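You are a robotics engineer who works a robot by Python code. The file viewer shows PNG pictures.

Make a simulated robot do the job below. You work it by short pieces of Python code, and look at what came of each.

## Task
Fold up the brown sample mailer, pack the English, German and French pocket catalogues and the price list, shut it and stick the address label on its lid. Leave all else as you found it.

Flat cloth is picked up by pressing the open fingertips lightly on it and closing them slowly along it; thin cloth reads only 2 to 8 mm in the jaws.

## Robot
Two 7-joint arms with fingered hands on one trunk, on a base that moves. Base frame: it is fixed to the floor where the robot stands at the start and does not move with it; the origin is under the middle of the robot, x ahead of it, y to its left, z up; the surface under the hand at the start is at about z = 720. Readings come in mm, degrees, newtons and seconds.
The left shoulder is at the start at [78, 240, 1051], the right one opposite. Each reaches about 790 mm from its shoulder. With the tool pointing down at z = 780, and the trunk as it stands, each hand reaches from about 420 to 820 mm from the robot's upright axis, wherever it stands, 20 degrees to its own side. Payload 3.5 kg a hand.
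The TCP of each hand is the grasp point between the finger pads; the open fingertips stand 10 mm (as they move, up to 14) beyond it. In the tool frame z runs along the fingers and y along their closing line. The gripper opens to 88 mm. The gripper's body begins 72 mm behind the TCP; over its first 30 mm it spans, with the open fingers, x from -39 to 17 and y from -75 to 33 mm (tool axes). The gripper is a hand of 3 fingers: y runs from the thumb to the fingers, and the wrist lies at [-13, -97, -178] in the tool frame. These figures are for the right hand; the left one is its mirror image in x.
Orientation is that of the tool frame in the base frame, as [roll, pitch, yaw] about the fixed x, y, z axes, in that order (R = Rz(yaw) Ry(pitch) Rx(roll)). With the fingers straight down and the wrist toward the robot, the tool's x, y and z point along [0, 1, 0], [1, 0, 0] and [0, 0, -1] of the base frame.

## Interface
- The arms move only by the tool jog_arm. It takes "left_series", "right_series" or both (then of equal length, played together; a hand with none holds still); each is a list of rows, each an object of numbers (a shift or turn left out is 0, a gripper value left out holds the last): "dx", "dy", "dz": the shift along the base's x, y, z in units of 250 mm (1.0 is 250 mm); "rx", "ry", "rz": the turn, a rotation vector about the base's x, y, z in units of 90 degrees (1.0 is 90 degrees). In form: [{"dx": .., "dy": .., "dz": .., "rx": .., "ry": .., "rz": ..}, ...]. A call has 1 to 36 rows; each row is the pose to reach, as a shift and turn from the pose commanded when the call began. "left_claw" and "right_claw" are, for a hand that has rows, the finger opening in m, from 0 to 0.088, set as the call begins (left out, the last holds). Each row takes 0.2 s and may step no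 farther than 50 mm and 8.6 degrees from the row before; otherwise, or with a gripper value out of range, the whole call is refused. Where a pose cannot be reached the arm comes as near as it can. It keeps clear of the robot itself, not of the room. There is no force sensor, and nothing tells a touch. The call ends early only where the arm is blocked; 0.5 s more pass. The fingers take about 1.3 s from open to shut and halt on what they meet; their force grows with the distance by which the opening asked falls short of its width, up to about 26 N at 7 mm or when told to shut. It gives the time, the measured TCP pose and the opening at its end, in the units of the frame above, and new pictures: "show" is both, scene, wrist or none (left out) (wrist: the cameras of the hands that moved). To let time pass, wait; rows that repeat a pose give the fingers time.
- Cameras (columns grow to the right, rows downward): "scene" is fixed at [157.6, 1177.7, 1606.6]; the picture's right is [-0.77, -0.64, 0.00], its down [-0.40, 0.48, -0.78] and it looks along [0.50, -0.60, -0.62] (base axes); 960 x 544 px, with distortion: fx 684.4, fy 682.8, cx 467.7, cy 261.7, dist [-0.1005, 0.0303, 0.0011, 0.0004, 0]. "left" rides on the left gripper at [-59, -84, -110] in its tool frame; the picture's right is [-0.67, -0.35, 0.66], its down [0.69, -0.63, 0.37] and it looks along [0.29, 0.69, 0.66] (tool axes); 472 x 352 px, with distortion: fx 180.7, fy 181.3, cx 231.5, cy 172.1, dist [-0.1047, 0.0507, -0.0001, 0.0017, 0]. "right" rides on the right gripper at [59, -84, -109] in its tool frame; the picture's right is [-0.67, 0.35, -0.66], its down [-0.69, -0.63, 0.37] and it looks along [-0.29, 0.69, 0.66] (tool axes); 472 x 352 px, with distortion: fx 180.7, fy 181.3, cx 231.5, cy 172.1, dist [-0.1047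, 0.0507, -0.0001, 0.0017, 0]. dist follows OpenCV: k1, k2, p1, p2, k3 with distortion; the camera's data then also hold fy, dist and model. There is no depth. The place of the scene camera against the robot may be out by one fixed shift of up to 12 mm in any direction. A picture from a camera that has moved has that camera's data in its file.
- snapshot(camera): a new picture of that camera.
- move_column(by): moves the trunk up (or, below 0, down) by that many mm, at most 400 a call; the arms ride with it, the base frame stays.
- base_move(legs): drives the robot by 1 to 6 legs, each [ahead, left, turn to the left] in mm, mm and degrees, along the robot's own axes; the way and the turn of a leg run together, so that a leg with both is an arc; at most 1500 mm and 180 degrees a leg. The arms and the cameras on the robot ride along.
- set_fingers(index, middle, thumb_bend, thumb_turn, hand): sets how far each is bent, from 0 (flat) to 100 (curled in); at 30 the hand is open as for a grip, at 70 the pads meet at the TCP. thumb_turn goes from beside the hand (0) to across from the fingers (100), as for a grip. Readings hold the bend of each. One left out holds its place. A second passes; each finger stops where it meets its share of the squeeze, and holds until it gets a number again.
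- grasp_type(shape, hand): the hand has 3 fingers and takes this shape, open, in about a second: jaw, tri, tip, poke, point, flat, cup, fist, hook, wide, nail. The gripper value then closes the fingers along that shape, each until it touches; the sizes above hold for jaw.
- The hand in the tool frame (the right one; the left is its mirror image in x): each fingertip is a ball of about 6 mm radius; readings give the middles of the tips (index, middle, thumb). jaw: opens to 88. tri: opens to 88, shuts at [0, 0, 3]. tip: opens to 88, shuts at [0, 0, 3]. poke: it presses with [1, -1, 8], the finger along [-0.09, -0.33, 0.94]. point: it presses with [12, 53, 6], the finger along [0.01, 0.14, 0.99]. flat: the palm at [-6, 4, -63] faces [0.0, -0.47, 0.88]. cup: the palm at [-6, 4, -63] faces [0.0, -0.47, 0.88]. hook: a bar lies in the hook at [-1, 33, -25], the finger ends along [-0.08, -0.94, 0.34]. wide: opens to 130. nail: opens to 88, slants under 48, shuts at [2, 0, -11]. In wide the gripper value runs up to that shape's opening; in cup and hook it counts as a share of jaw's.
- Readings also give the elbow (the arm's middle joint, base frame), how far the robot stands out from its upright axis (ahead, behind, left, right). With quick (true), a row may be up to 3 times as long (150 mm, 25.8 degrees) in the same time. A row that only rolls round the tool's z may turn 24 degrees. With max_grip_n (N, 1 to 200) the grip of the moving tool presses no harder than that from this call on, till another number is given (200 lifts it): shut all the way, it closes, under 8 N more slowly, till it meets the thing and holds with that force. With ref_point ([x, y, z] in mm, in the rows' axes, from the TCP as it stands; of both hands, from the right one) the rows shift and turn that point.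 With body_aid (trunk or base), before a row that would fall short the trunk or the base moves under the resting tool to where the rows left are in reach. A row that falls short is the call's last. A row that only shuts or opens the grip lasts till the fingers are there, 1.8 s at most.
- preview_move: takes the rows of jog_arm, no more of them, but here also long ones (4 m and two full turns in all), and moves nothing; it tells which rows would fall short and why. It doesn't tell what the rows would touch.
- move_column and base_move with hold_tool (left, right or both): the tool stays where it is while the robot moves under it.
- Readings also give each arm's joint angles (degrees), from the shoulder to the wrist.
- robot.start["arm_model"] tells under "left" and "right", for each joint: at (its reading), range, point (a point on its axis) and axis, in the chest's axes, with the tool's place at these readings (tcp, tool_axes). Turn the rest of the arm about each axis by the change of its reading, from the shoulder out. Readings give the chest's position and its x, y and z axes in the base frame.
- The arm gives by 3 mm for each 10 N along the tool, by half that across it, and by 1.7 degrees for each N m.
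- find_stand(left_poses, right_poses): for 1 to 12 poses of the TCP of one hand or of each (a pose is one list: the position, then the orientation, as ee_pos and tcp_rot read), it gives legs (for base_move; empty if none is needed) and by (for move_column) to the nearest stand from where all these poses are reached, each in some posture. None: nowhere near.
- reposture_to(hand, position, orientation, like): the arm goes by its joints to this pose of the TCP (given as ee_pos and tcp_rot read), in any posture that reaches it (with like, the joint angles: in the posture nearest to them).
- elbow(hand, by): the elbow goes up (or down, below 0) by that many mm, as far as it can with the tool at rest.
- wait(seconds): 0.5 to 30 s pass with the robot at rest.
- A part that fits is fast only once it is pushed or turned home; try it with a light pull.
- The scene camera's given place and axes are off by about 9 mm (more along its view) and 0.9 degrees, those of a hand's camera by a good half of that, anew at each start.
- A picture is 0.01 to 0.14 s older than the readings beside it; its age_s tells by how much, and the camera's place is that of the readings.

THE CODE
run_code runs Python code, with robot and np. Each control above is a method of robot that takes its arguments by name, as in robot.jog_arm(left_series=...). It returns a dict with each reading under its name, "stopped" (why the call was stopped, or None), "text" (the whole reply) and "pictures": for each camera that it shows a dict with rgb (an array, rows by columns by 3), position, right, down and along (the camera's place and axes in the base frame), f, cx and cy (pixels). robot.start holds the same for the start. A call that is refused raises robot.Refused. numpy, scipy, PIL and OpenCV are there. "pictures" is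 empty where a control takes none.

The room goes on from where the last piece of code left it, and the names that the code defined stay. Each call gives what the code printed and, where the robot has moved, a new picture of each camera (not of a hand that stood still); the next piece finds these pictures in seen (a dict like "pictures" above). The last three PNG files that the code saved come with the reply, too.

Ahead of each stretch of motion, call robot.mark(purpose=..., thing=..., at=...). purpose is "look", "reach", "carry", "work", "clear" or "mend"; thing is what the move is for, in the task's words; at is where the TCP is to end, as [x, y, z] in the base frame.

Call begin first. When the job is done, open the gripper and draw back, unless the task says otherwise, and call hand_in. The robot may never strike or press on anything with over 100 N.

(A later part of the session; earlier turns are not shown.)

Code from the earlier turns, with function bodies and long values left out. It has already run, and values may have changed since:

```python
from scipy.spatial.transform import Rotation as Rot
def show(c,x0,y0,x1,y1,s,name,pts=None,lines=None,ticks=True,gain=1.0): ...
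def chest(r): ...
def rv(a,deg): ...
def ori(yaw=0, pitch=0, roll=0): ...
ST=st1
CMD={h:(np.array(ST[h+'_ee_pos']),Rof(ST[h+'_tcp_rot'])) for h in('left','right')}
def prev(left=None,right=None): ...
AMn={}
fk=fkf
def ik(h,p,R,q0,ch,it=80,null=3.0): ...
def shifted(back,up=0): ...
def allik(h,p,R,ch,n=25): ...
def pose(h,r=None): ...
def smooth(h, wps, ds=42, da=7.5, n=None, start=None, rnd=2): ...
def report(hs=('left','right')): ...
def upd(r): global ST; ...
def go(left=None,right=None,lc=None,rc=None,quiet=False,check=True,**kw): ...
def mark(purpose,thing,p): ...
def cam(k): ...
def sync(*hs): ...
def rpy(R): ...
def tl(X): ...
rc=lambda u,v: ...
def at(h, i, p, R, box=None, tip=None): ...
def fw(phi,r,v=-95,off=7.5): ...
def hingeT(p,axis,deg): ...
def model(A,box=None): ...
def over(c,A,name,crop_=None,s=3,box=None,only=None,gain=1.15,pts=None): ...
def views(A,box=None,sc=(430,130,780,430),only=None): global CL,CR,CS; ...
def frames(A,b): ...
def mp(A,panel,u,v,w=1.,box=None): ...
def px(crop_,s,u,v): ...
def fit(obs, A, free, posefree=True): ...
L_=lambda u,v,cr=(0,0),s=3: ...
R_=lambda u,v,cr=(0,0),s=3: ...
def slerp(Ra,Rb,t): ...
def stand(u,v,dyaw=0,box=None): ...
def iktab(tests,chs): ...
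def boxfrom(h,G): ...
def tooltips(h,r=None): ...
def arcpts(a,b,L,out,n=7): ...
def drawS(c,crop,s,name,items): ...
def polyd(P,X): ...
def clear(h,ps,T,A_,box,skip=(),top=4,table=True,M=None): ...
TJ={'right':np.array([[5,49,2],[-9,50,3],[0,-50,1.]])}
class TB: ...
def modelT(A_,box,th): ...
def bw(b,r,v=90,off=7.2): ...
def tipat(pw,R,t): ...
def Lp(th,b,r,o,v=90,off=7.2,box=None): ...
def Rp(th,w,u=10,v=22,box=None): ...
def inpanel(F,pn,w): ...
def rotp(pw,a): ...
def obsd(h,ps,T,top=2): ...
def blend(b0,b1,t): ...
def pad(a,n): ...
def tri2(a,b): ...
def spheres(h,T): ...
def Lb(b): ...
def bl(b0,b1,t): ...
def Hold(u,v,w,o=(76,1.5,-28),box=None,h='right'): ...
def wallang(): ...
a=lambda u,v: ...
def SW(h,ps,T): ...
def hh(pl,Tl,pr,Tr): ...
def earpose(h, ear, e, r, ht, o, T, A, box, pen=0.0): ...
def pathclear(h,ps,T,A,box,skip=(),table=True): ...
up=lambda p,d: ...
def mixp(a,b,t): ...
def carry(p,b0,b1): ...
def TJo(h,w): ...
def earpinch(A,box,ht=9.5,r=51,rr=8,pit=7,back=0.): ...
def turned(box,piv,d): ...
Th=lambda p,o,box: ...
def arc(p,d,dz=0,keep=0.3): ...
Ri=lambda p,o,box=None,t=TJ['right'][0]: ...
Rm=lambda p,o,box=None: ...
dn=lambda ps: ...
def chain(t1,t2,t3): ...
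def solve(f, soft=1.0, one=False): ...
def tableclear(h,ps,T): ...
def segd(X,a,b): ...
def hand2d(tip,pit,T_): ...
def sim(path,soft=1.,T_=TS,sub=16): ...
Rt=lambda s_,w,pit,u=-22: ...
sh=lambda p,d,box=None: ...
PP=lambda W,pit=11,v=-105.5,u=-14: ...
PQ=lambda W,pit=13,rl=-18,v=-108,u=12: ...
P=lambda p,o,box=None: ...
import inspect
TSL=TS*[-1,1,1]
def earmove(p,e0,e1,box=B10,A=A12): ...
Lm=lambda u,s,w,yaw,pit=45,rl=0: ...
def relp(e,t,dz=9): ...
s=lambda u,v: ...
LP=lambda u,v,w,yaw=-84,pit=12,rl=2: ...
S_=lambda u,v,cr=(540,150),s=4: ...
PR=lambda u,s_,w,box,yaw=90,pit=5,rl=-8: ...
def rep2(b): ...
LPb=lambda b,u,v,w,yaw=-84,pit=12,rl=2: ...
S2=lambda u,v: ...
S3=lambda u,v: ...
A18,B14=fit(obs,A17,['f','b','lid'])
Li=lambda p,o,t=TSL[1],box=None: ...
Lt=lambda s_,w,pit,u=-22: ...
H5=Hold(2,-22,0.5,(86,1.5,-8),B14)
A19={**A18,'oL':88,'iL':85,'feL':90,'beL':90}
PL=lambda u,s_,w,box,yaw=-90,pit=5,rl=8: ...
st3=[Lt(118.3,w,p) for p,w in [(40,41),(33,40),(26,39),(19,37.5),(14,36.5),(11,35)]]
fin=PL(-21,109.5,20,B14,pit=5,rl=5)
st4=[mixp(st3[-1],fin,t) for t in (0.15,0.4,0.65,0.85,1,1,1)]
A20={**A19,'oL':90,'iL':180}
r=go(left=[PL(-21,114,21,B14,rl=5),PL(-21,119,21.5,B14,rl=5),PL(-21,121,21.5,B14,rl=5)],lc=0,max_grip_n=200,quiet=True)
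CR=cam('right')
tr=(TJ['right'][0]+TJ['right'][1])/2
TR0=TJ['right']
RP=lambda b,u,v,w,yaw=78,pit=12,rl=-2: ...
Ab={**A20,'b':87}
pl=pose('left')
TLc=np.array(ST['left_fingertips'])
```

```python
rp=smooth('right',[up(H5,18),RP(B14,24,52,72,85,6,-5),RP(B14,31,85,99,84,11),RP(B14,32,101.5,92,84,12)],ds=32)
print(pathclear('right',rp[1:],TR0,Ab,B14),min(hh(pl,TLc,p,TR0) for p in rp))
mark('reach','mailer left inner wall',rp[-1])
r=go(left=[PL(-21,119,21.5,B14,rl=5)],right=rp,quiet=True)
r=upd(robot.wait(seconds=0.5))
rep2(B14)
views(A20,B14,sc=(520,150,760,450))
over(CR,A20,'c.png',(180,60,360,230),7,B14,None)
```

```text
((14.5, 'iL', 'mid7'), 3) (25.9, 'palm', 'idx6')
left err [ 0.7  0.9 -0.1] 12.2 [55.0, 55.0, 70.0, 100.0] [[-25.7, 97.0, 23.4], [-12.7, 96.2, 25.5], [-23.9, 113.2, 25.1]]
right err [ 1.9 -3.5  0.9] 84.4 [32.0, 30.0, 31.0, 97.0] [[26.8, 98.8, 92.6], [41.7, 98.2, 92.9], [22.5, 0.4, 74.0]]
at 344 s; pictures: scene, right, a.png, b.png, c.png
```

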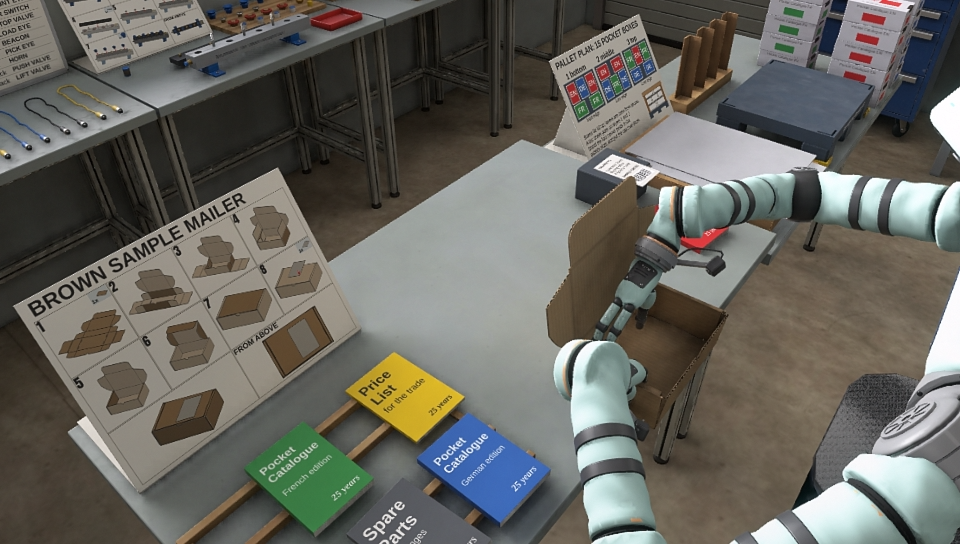

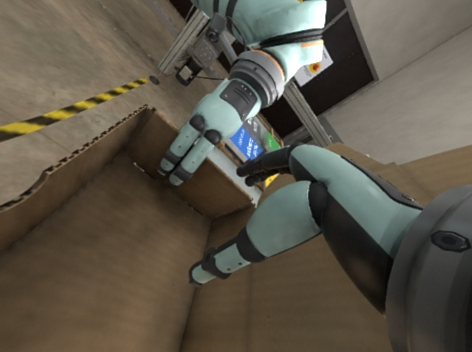

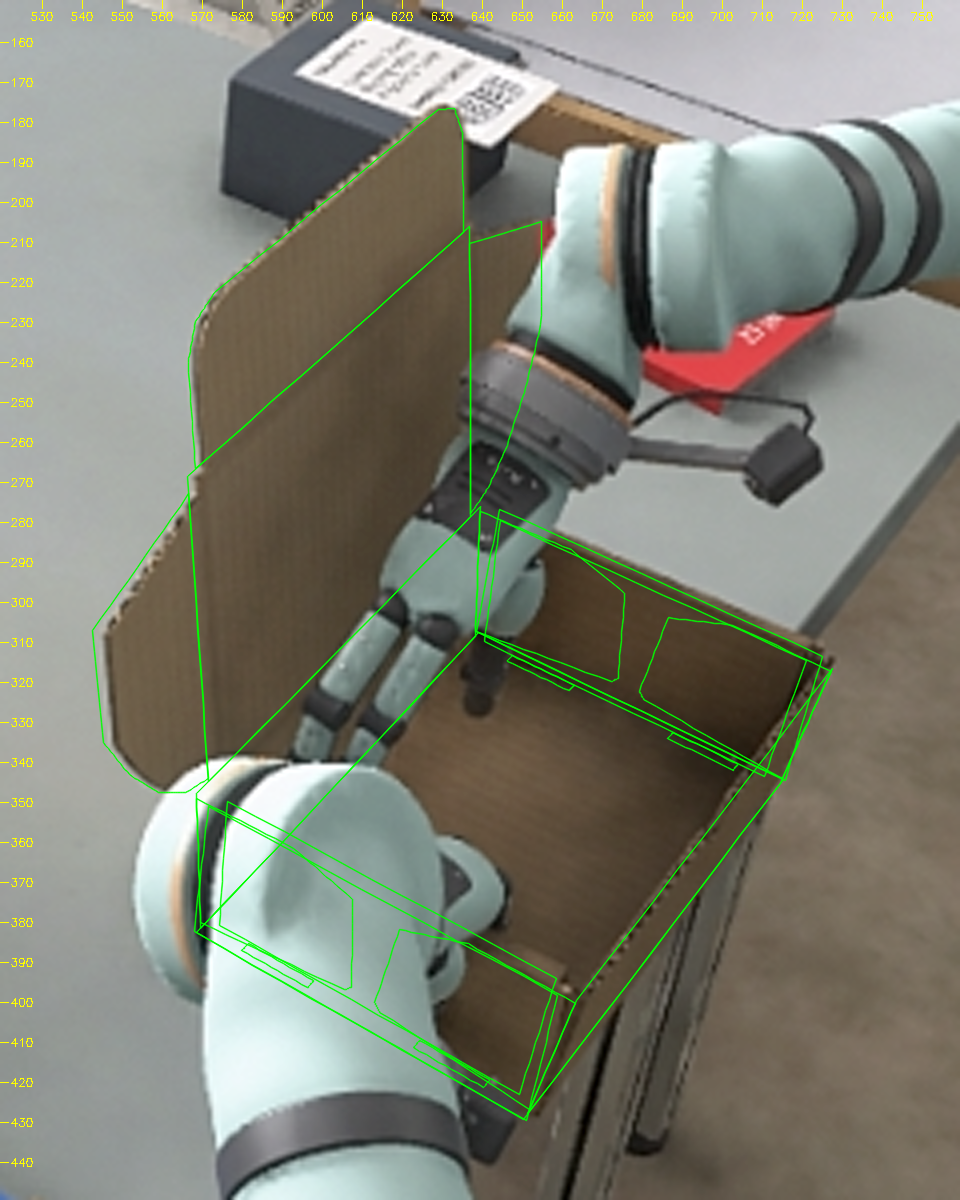

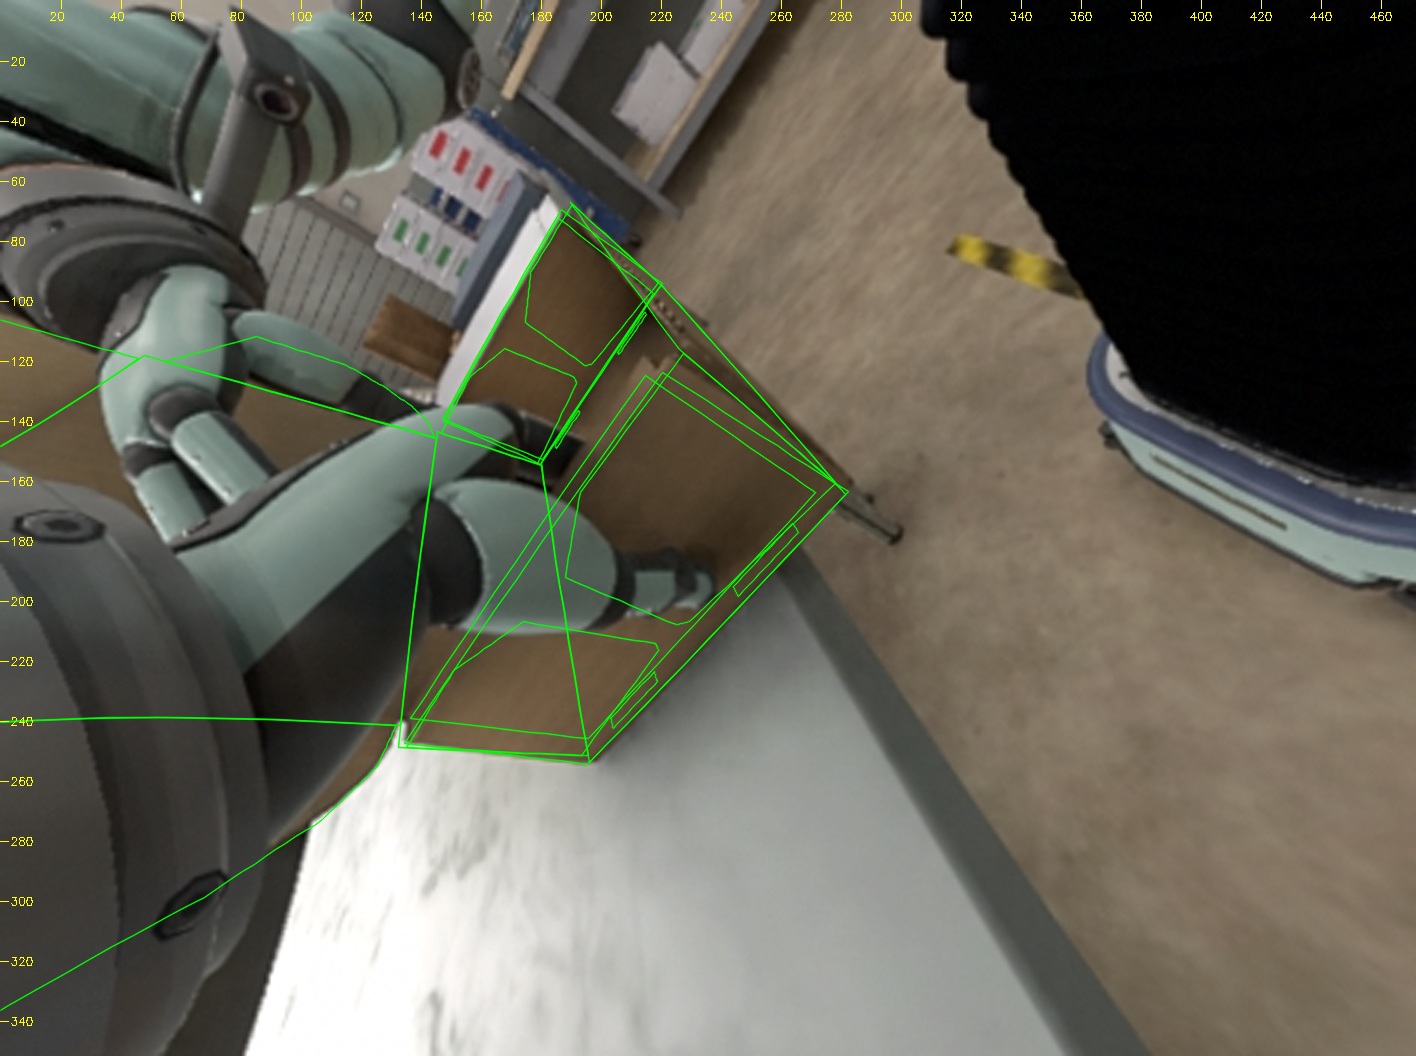

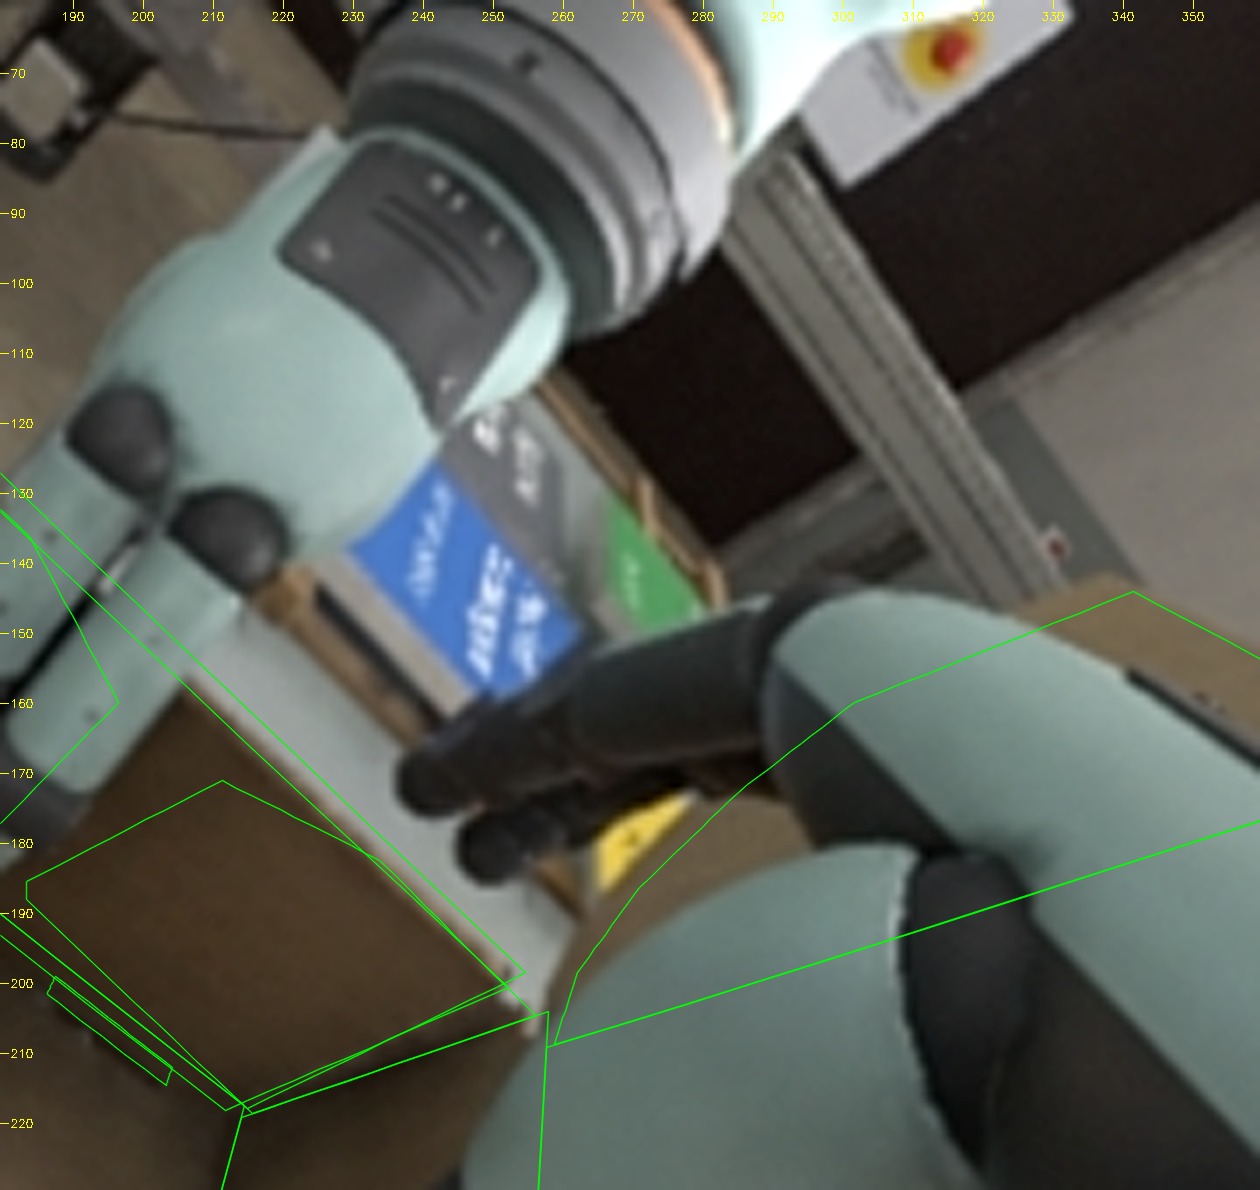

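```python
RQ=lambda w,v=105:RP(B14,32,v,w,84,12)
mark('work','mailer left inner wall',RQ(64))
r=go(right=[RQ(84),RQ(77),RQ(72),RQ(68),RQ(65),RQ(64)],left=[PL(-21,119,w,B14,rl=5) for w in (21.5,21.5,21,20,19,18.5)],quiet=True)
rep2(B14)
CS,CL,CR=cam('scene'),cam('left'),cam('right')
show(CR,120,70,300,240,7,'a.png',gain=2.2);show(CL,180,90,300,200,10,'b.png',gain=1.6)
```

```text
left err [ 0.6 -0.3  2.9] 10.7 [57.0, 56.0, 32.0, 100.0] [[-25.8, 97.1, 23.1], [-12.8, 97.0, 24.7], [-24.9, 112.7, 24.0]]
right err [ 1.1 -1.8  7.6] 81.0 [30.0, 27.0, 29.0, 97.0] [[25.5, 104.5, 74.6], [40.2, 106.8, 73.7], [21.7, 6.3, 50.4]]
at 346 s; pictures: scene, right, a.png, b.png
```

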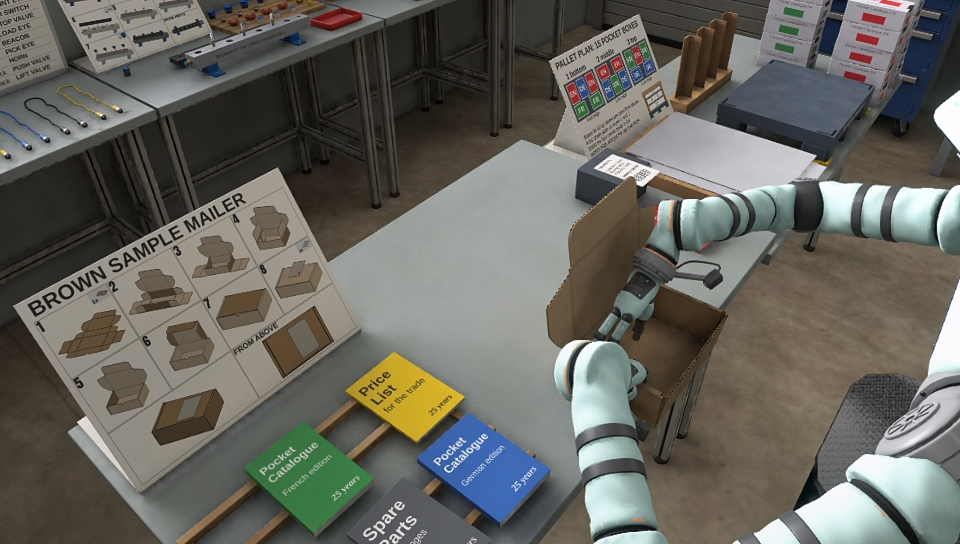

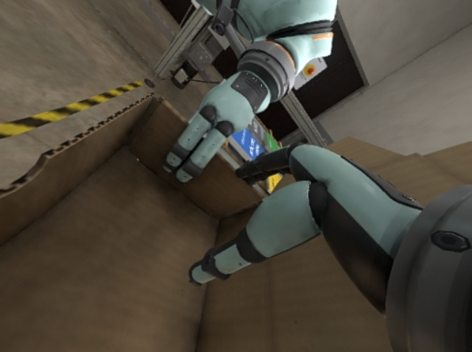

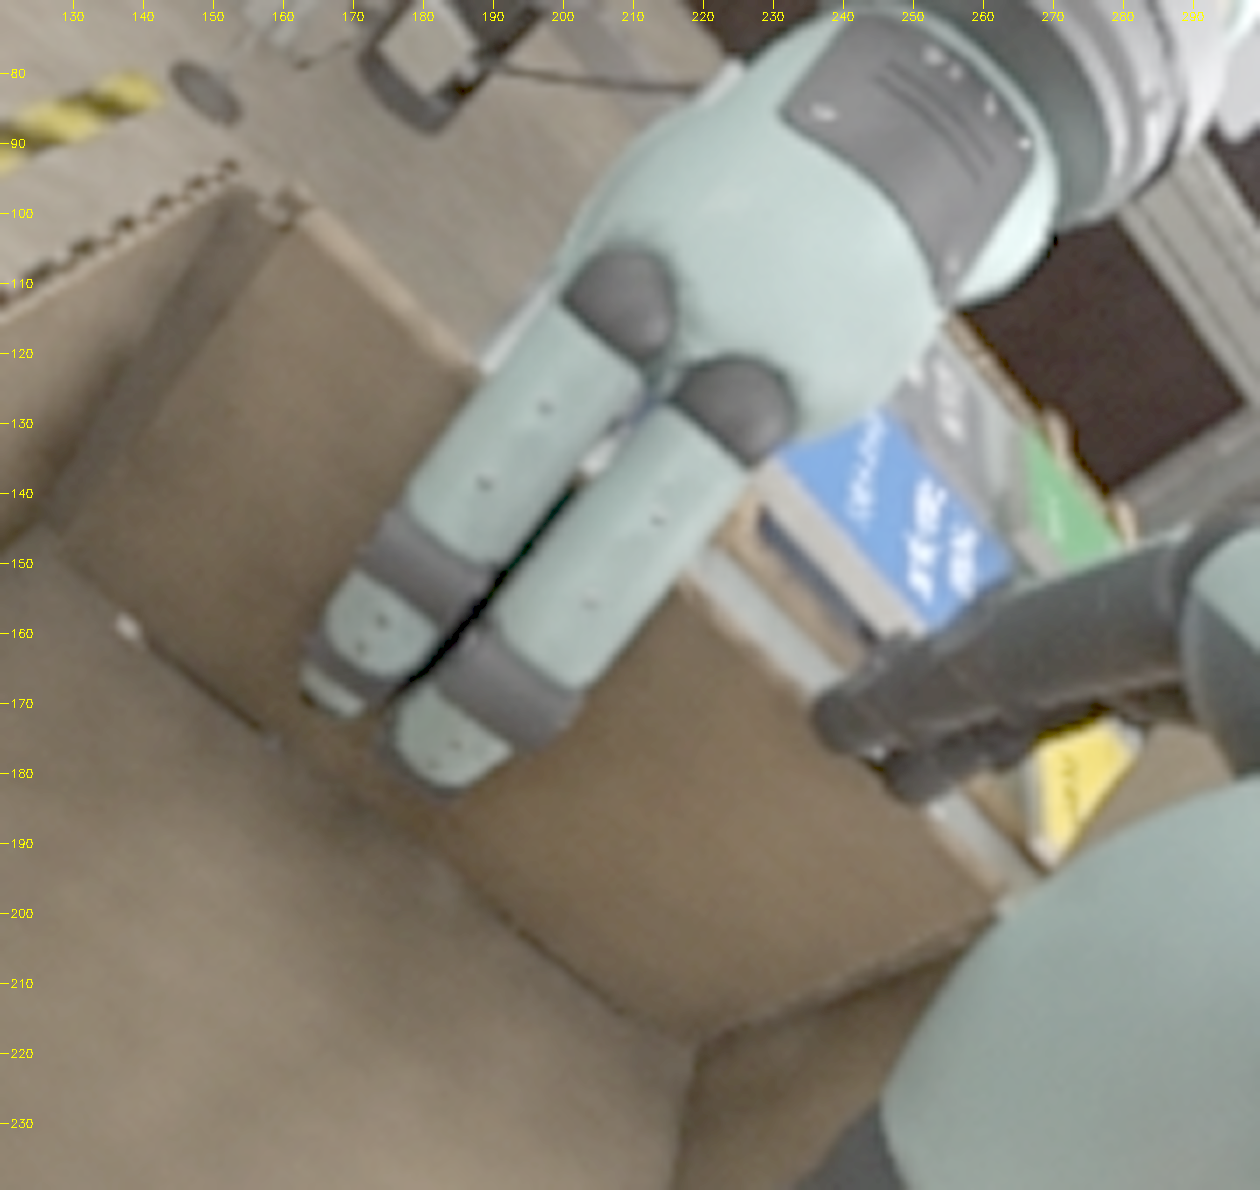

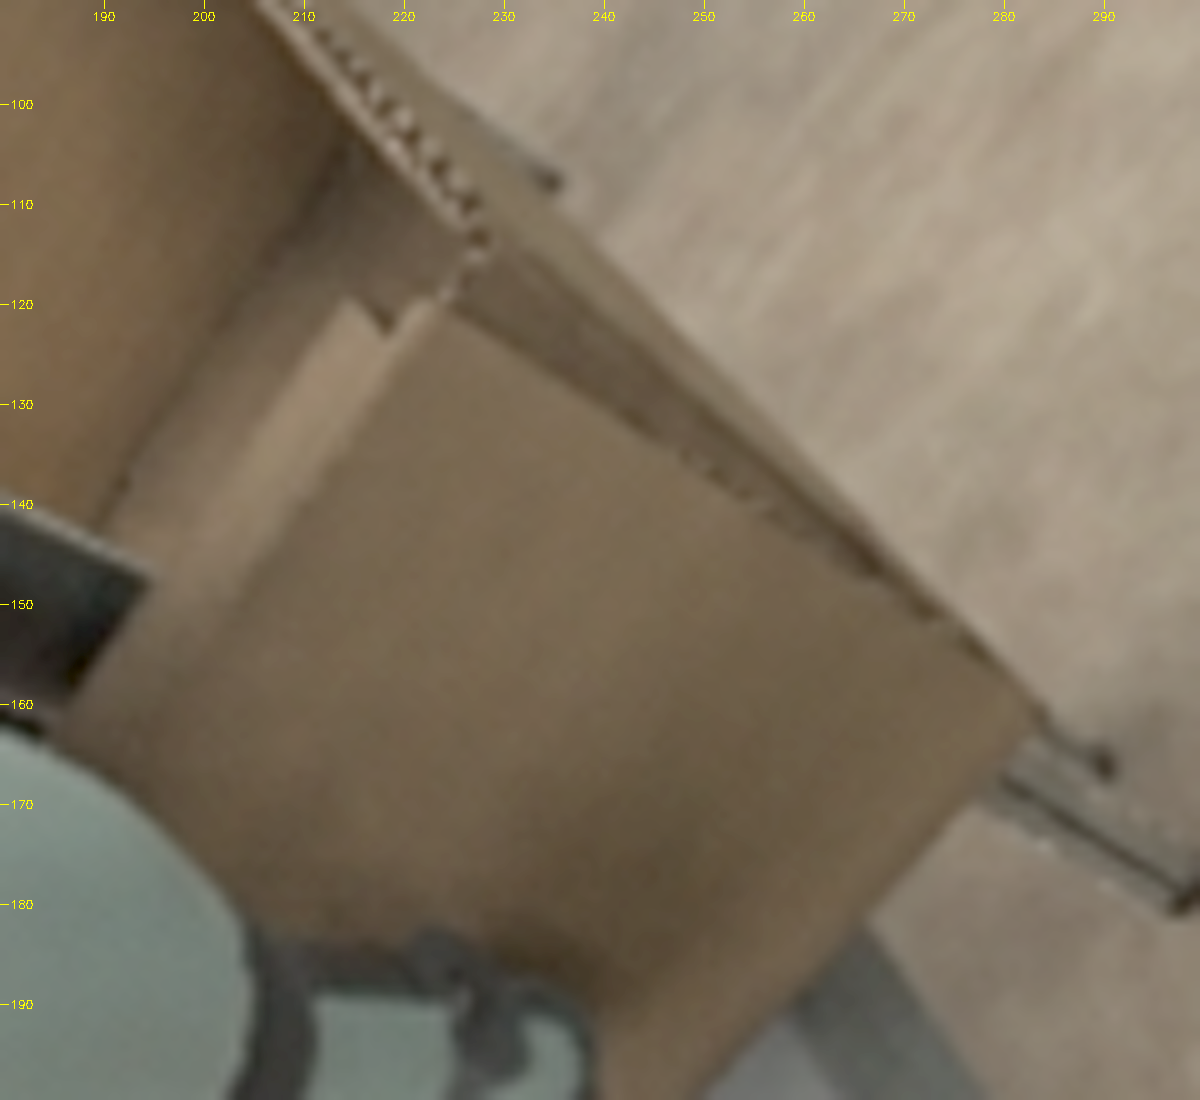

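```python
def rpy(R): return Rot.from_matrix(R).as_euler('xyz',degrees=True).round(2).tolist()
PZ=lambda p:[float(x) for x in p[0]]+rpy(p[1])
G=lambda x,y,z,yaw,pit=0,rl=0:(np.array([x,y,z],float),ori(yaw,pit,rl))
ch=chest(ST); print(ch if not isinstance(ch,tuple) else ch[0])
def tryik(h,p,ch=None,q0=None):
    q,e,pts=ik(h,p[0],p[1],q0 if q0 is not None else ST[h+'_joint angles'],ch or chest(ST)); return q.round().tolist(),round(e,1)
print({h:(AMn[h]['lo'],AMn[h]['hi']) for h in AMn})
for nm,h,p in [('eng','right',G(552,49,790,81)),('ger','left',G(500,747,801,-92)),('ger+','left',G(500,747,801,88)),('price','left',G(672,722,798,-90)),('price+','left',G(672,722,798,90)),('fr','left',G(674,908,800,-90)),('fr+','left',G(674,908,800,90)),('boxL','left',G(505,430,795,0)),('boxR','right',G(505,430,795,0)),('boxLhi','left',G(505,430,880,0))]:
    print(nm,tryik(h,p))
for yw in (-90,90):
    print(yw,robot.find_stand(left_poses=[PZ(G(500,747,801,yw-2)),PZ(G(672,722,798,yw)),PZ(G(674,908,800,yw)),PZ(G(674,908,880,yw)),PZ(G(505,430,795,0)),PZ(G(505,430,885,0))])['text'])
```

```text
[  -6.4  371.2 1054.3]
{'left': (array([ -66.,  -23., -147.,    2., -164., -164., -172.]), array([170., 147., 147., 144., 164., 164., 172.])), 'right': (array([ -66.,  -23., -147.,    2., -164., -164., -172.]), array([170., 147., 147., 144., 164., 164., 172.]))}
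eng ([60.0, 50.0, -17.0, 59.0, 124.0, -110.0, -38.0], np.float64(0.1))
ger ([56.0, 62.0, -24.0, 64.0, 141.0, -115.0, -47.0], np.float64(0.2))
ger+ ([68.0, -14.0, 53.0, 94.0, -37.0, -111.0, 78.0], np.float64(0.1))
price ([83.0, 39.0, -0.0, 18.0, 95.0, -117.0, -64.0], np.float64(67.2))
price+ ([80.0, 36.0, -43.0, 53.0, 95.0, -162.0, -170.0], np.float64(94.6))
fr ([78.0, 52.0, 2.0, 18.0, 96.0, -125.0, -74.0], np.float64(136.6))
fr+ ([69.0, 56.0, -41.0, 69.0, 93.0, -154.0, -170.0], np.float64(165.5))
boxL ([75.0, 40.0, -60.0, 106.0, 68.0, -106.0, 109.0], np.float64(0.1))
boxR ([82.0, 19.0, -62.0, 88.0, 66.0, -110.0, 113.0], np.float64(0.1))
boxLhi ([96.0, 48.0, -72.0, 109.0, 85.0, -100.0, 114.0], np.float64(0.1))
-90 legs: [[225.0, 300.0, 0.0], [0.0, 0.0, -15.0]]
by: 100.0
90 legs: [[150.0, 75.0, 0.0], [0.0, 0.0, -15.0]]
by: 0.0
at 346 s; pictures: scene, right
```

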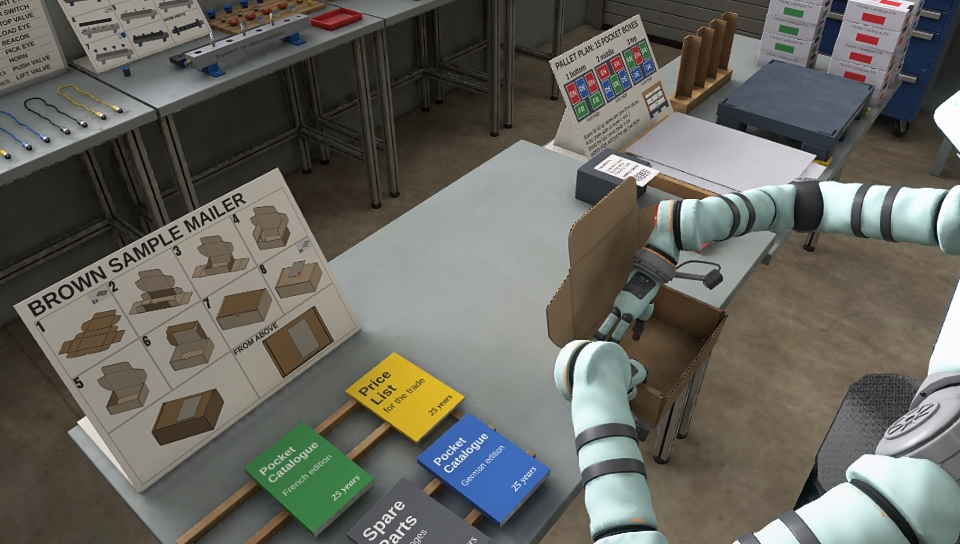

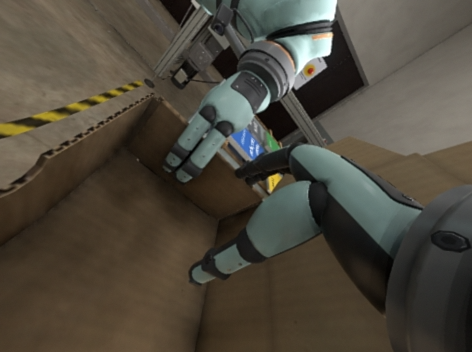

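```python
ch0=chest(ST); print(type(ch0),ch0)
def chs(x,y,hd=0):
    R=rv([0,0,1],hd); p=np.array([x,y,0.])+R@(ch0[0]-np.array([-55,366.3,0]))
    return (p,R@ch0[1])
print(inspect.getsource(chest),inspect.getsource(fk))
QL0=[56,55,-24,74,130,-110,-47]; QB=[75,40,-60,106,68,-106,109]
for st in [(45,520,0),(60,520,0),(75,520,0),(60,500,-8)]:
    c=chs(*st); print(st)
    for nm,h,p,q0 in [('eng','right',G(552,49,790,81),QL0),('ger','left',G(500,747,801,-92),QL0),('price','left',G(672,722,798,-90),QL0),('fr','left',G(674,908,800,-90),QL0),('frhi','left',G(674,908,870,-90),QL0),
      ('boxL','left',G(585,450,795,0),QB),('boxR','right',G(585,450,795,0),QB),('boxLhi','left',G(585,450,885,0),QB),('s1L','left',G(680,575,950,-108,25),QL0),('s1R','right',G(680,325,950,108,25),QL0),('tuck','right',G(520,450,890,0,30),QB),('label','right',G(655,33,856,0,60),QB)]:
        print('  ',nm,tryik(h,p,c,q0))
```

```text
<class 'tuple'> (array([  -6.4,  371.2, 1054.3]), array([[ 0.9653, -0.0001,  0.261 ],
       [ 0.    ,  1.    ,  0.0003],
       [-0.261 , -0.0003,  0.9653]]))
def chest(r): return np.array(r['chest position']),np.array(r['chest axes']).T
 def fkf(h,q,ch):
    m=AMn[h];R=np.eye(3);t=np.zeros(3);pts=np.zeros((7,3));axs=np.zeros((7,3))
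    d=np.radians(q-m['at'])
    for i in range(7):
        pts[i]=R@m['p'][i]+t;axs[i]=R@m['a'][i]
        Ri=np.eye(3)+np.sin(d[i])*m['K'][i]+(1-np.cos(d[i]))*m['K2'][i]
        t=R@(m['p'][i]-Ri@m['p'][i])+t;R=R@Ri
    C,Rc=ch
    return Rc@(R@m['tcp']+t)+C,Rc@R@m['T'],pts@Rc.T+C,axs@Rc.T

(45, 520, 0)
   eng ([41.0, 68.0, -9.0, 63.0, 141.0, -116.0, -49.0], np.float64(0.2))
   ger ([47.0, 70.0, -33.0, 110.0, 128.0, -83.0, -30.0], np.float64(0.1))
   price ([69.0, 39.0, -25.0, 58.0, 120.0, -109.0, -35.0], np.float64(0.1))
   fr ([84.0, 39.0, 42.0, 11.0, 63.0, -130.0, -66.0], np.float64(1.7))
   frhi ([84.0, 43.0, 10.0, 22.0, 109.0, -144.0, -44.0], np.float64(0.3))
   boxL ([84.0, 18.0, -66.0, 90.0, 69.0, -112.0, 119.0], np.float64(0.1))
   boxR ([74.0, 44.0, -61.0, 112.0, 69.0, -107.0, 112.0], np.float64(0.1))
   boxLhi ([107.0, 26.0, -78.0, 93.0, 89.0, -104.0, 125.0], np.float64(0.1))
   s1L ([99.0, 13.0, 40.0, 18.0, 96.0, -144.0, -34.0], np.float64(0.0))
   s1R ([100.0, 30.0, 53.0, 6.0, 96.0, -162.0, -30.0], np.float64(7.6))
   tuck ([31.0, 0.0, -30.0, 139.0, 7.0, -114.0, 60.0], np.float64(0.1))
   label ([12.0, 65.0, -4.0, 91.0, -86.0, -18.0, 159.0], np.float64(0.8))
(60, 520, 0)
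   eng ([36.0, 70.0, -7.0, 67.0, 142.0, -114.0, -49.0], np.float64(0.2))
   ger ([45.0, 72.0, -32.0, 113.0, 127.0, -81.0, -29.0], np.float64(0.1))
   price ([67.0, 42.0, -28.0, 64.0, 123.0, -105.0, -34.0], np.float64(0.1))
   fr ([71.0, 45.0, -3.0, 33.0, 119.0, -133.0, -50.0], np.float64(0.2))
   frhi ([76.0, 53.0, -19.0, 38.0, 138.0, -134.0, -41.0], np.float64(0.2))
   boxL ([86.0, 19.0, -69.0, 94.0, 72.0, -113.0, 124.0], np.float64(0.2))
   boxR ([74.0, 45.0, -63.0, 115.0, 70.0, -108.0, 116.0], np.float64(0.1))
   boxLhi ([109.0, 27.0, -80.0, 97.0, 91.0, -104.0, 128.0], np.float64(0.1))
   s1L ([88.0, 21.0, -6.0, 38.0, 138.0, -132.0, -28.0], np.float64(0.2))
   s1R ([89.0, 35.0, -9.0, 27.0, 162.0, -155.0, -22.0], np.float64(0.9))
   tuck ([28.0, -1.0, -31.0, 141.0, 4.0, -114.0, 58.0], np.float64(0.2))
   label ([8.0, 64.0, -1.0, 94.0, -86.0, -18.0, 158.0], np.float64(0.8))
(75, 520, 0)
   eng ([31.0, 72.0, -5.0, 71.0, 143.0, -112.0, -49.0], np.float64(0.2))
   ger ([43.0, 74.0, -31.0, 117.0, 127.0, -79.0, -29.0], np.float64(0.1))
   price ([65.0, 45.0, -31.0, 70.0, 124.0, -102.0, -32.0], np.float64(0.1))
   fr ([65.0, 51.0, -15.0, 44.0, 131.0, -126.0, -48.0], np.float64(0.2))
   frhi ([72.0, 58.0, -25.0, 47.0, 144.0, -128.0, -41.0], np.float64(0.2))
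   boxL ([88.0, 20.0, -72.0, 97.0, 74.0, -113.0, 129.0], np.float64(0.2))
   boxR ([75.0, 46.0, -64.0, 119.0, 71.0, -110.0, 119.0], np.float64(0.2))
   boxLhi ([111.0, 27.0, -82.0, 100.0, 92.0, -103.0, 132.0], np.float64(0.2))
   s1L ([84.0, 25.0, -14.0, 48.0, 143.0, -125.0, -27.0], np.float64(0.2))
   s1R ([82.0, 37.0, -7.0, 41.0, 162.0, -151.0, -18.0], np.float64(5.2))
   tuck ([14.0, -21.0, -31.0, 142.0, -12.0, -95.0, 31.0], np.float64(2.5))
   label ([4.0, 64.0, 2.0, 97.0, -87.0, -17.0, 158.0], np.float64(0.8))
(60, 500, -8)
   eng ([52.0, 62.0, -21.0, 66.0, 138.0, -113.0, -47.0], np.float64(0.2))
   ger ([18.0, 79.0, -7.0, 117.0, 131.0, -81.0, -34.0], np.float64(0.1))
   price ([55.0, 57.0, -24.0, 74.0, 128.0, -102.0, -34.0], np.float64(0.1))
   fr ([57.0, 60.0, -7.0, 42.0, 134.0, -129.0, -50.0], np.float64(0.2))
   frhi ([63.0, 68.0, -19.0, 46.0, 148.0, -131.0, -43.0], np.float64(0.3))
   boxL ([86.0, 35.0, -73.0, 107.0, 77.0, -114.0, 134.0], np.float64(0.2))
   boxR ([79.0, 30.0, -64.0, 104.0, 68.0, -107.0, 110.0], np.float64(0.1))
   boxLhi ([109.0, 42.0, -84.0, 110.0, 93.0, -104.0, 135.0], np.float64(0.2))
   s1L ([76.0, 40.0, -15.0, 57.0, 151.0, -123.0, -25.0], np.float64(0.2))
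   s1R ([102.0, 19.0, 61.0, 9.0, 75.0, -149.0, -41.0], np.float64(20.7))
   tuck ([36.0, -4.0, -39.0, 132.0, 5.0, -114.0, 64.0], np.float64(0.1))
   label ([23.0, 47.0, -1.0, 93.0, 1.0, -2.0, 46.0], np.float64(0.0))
at 346 s; pictures: none, as the robot has not moved
```

```python
c=chs(65,515)
for h in ('left','right'): print(h,tryik(h,CMD[h],c))
print(ST['stands out'])
r=go(right=[RQ(68),RQ(71.5),RQ(72.5)],left=[PL(-21,119,w,B14,rl=5) for w in (19.5,20.5,21)],quiet=True)
rep2(B14)
mark('carry','mailer',CMD['left'])
r=upd(robot.base_move(legs=[[120,149,0]],hold_tool='both'))
print(r['text'][:300]); print(ST['robot x, y, heading'],ST['chest position'],ST['stands out'])
rep2(B14)
views(A20,B14,sc=(520,150,800,450))
```

```text
left ([65.0, 56.0, -61.0, 137.0, 82.0, -63.0, 18.0], np.float64(0.1))
right ([64.0, 60.0, -53.0, 132.0, 91.0, -56.0, 10.0], np.float64(0.1))
[555.0, 260.0, 551.0, 350.0]
left err [ 1.1 -0.1  0.6] 11.3 [56.0, 55.0, 32.0, 100.0] [[-25.4, 97.3, 23.4], [-11.4, 95.9, 26.2], [-22.5, 111.7, 24.2]]
right err [1.4 1.  3.7] 84.2 [36.0, 33.0, 30.0, 97.0] [[26.4, 99.4, 73.6], [40.3, 103.4, 75.1], [21.9, 10.1, 56.3]]
t: 352.0
left_ee_pos: [409.9, 539.9, 807.2]
left_tcp_rot: [175.0, -5.3, -0.4]
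left_gripper_width: 11.6
left_shape: jaw
left_bend: [56.0, 56.0, 70.0, 100.0]
left_fingertips: [[-4.5, 21.5, 1.5], [9.2, 22.7, 1.2], [-2.6, 6.3, 0.9]]
left_joint angles: [50.3, 45.1, -43.8, 137.9, 87.3, -84.1, 17.2]
left_e
[65.6, 516.6, -0.1] [115.8, 514.6, 1055.1] [432.0, 258.0, 476.0, 513.0]
left err [ 1.2 -6.7  0.2] 11.6 [56.0, 56.0, 70.0, 100.0] [[-24.7, 91.0, 24.2], [-11.1, 89.8, 25.8], [-22.7, 106.2, 23.6]]
right err [ 1.3 -7.   2.9] 85.3 [35.0, 30.0, 33.0, 97.0] [[26.3, 93.1, 73.2], [39.9, 97.6, 75.0], [20.1, 0.7, 55.5]]
at 352 s; pictures: scene, right, left, a.png, b.png, c.png
```

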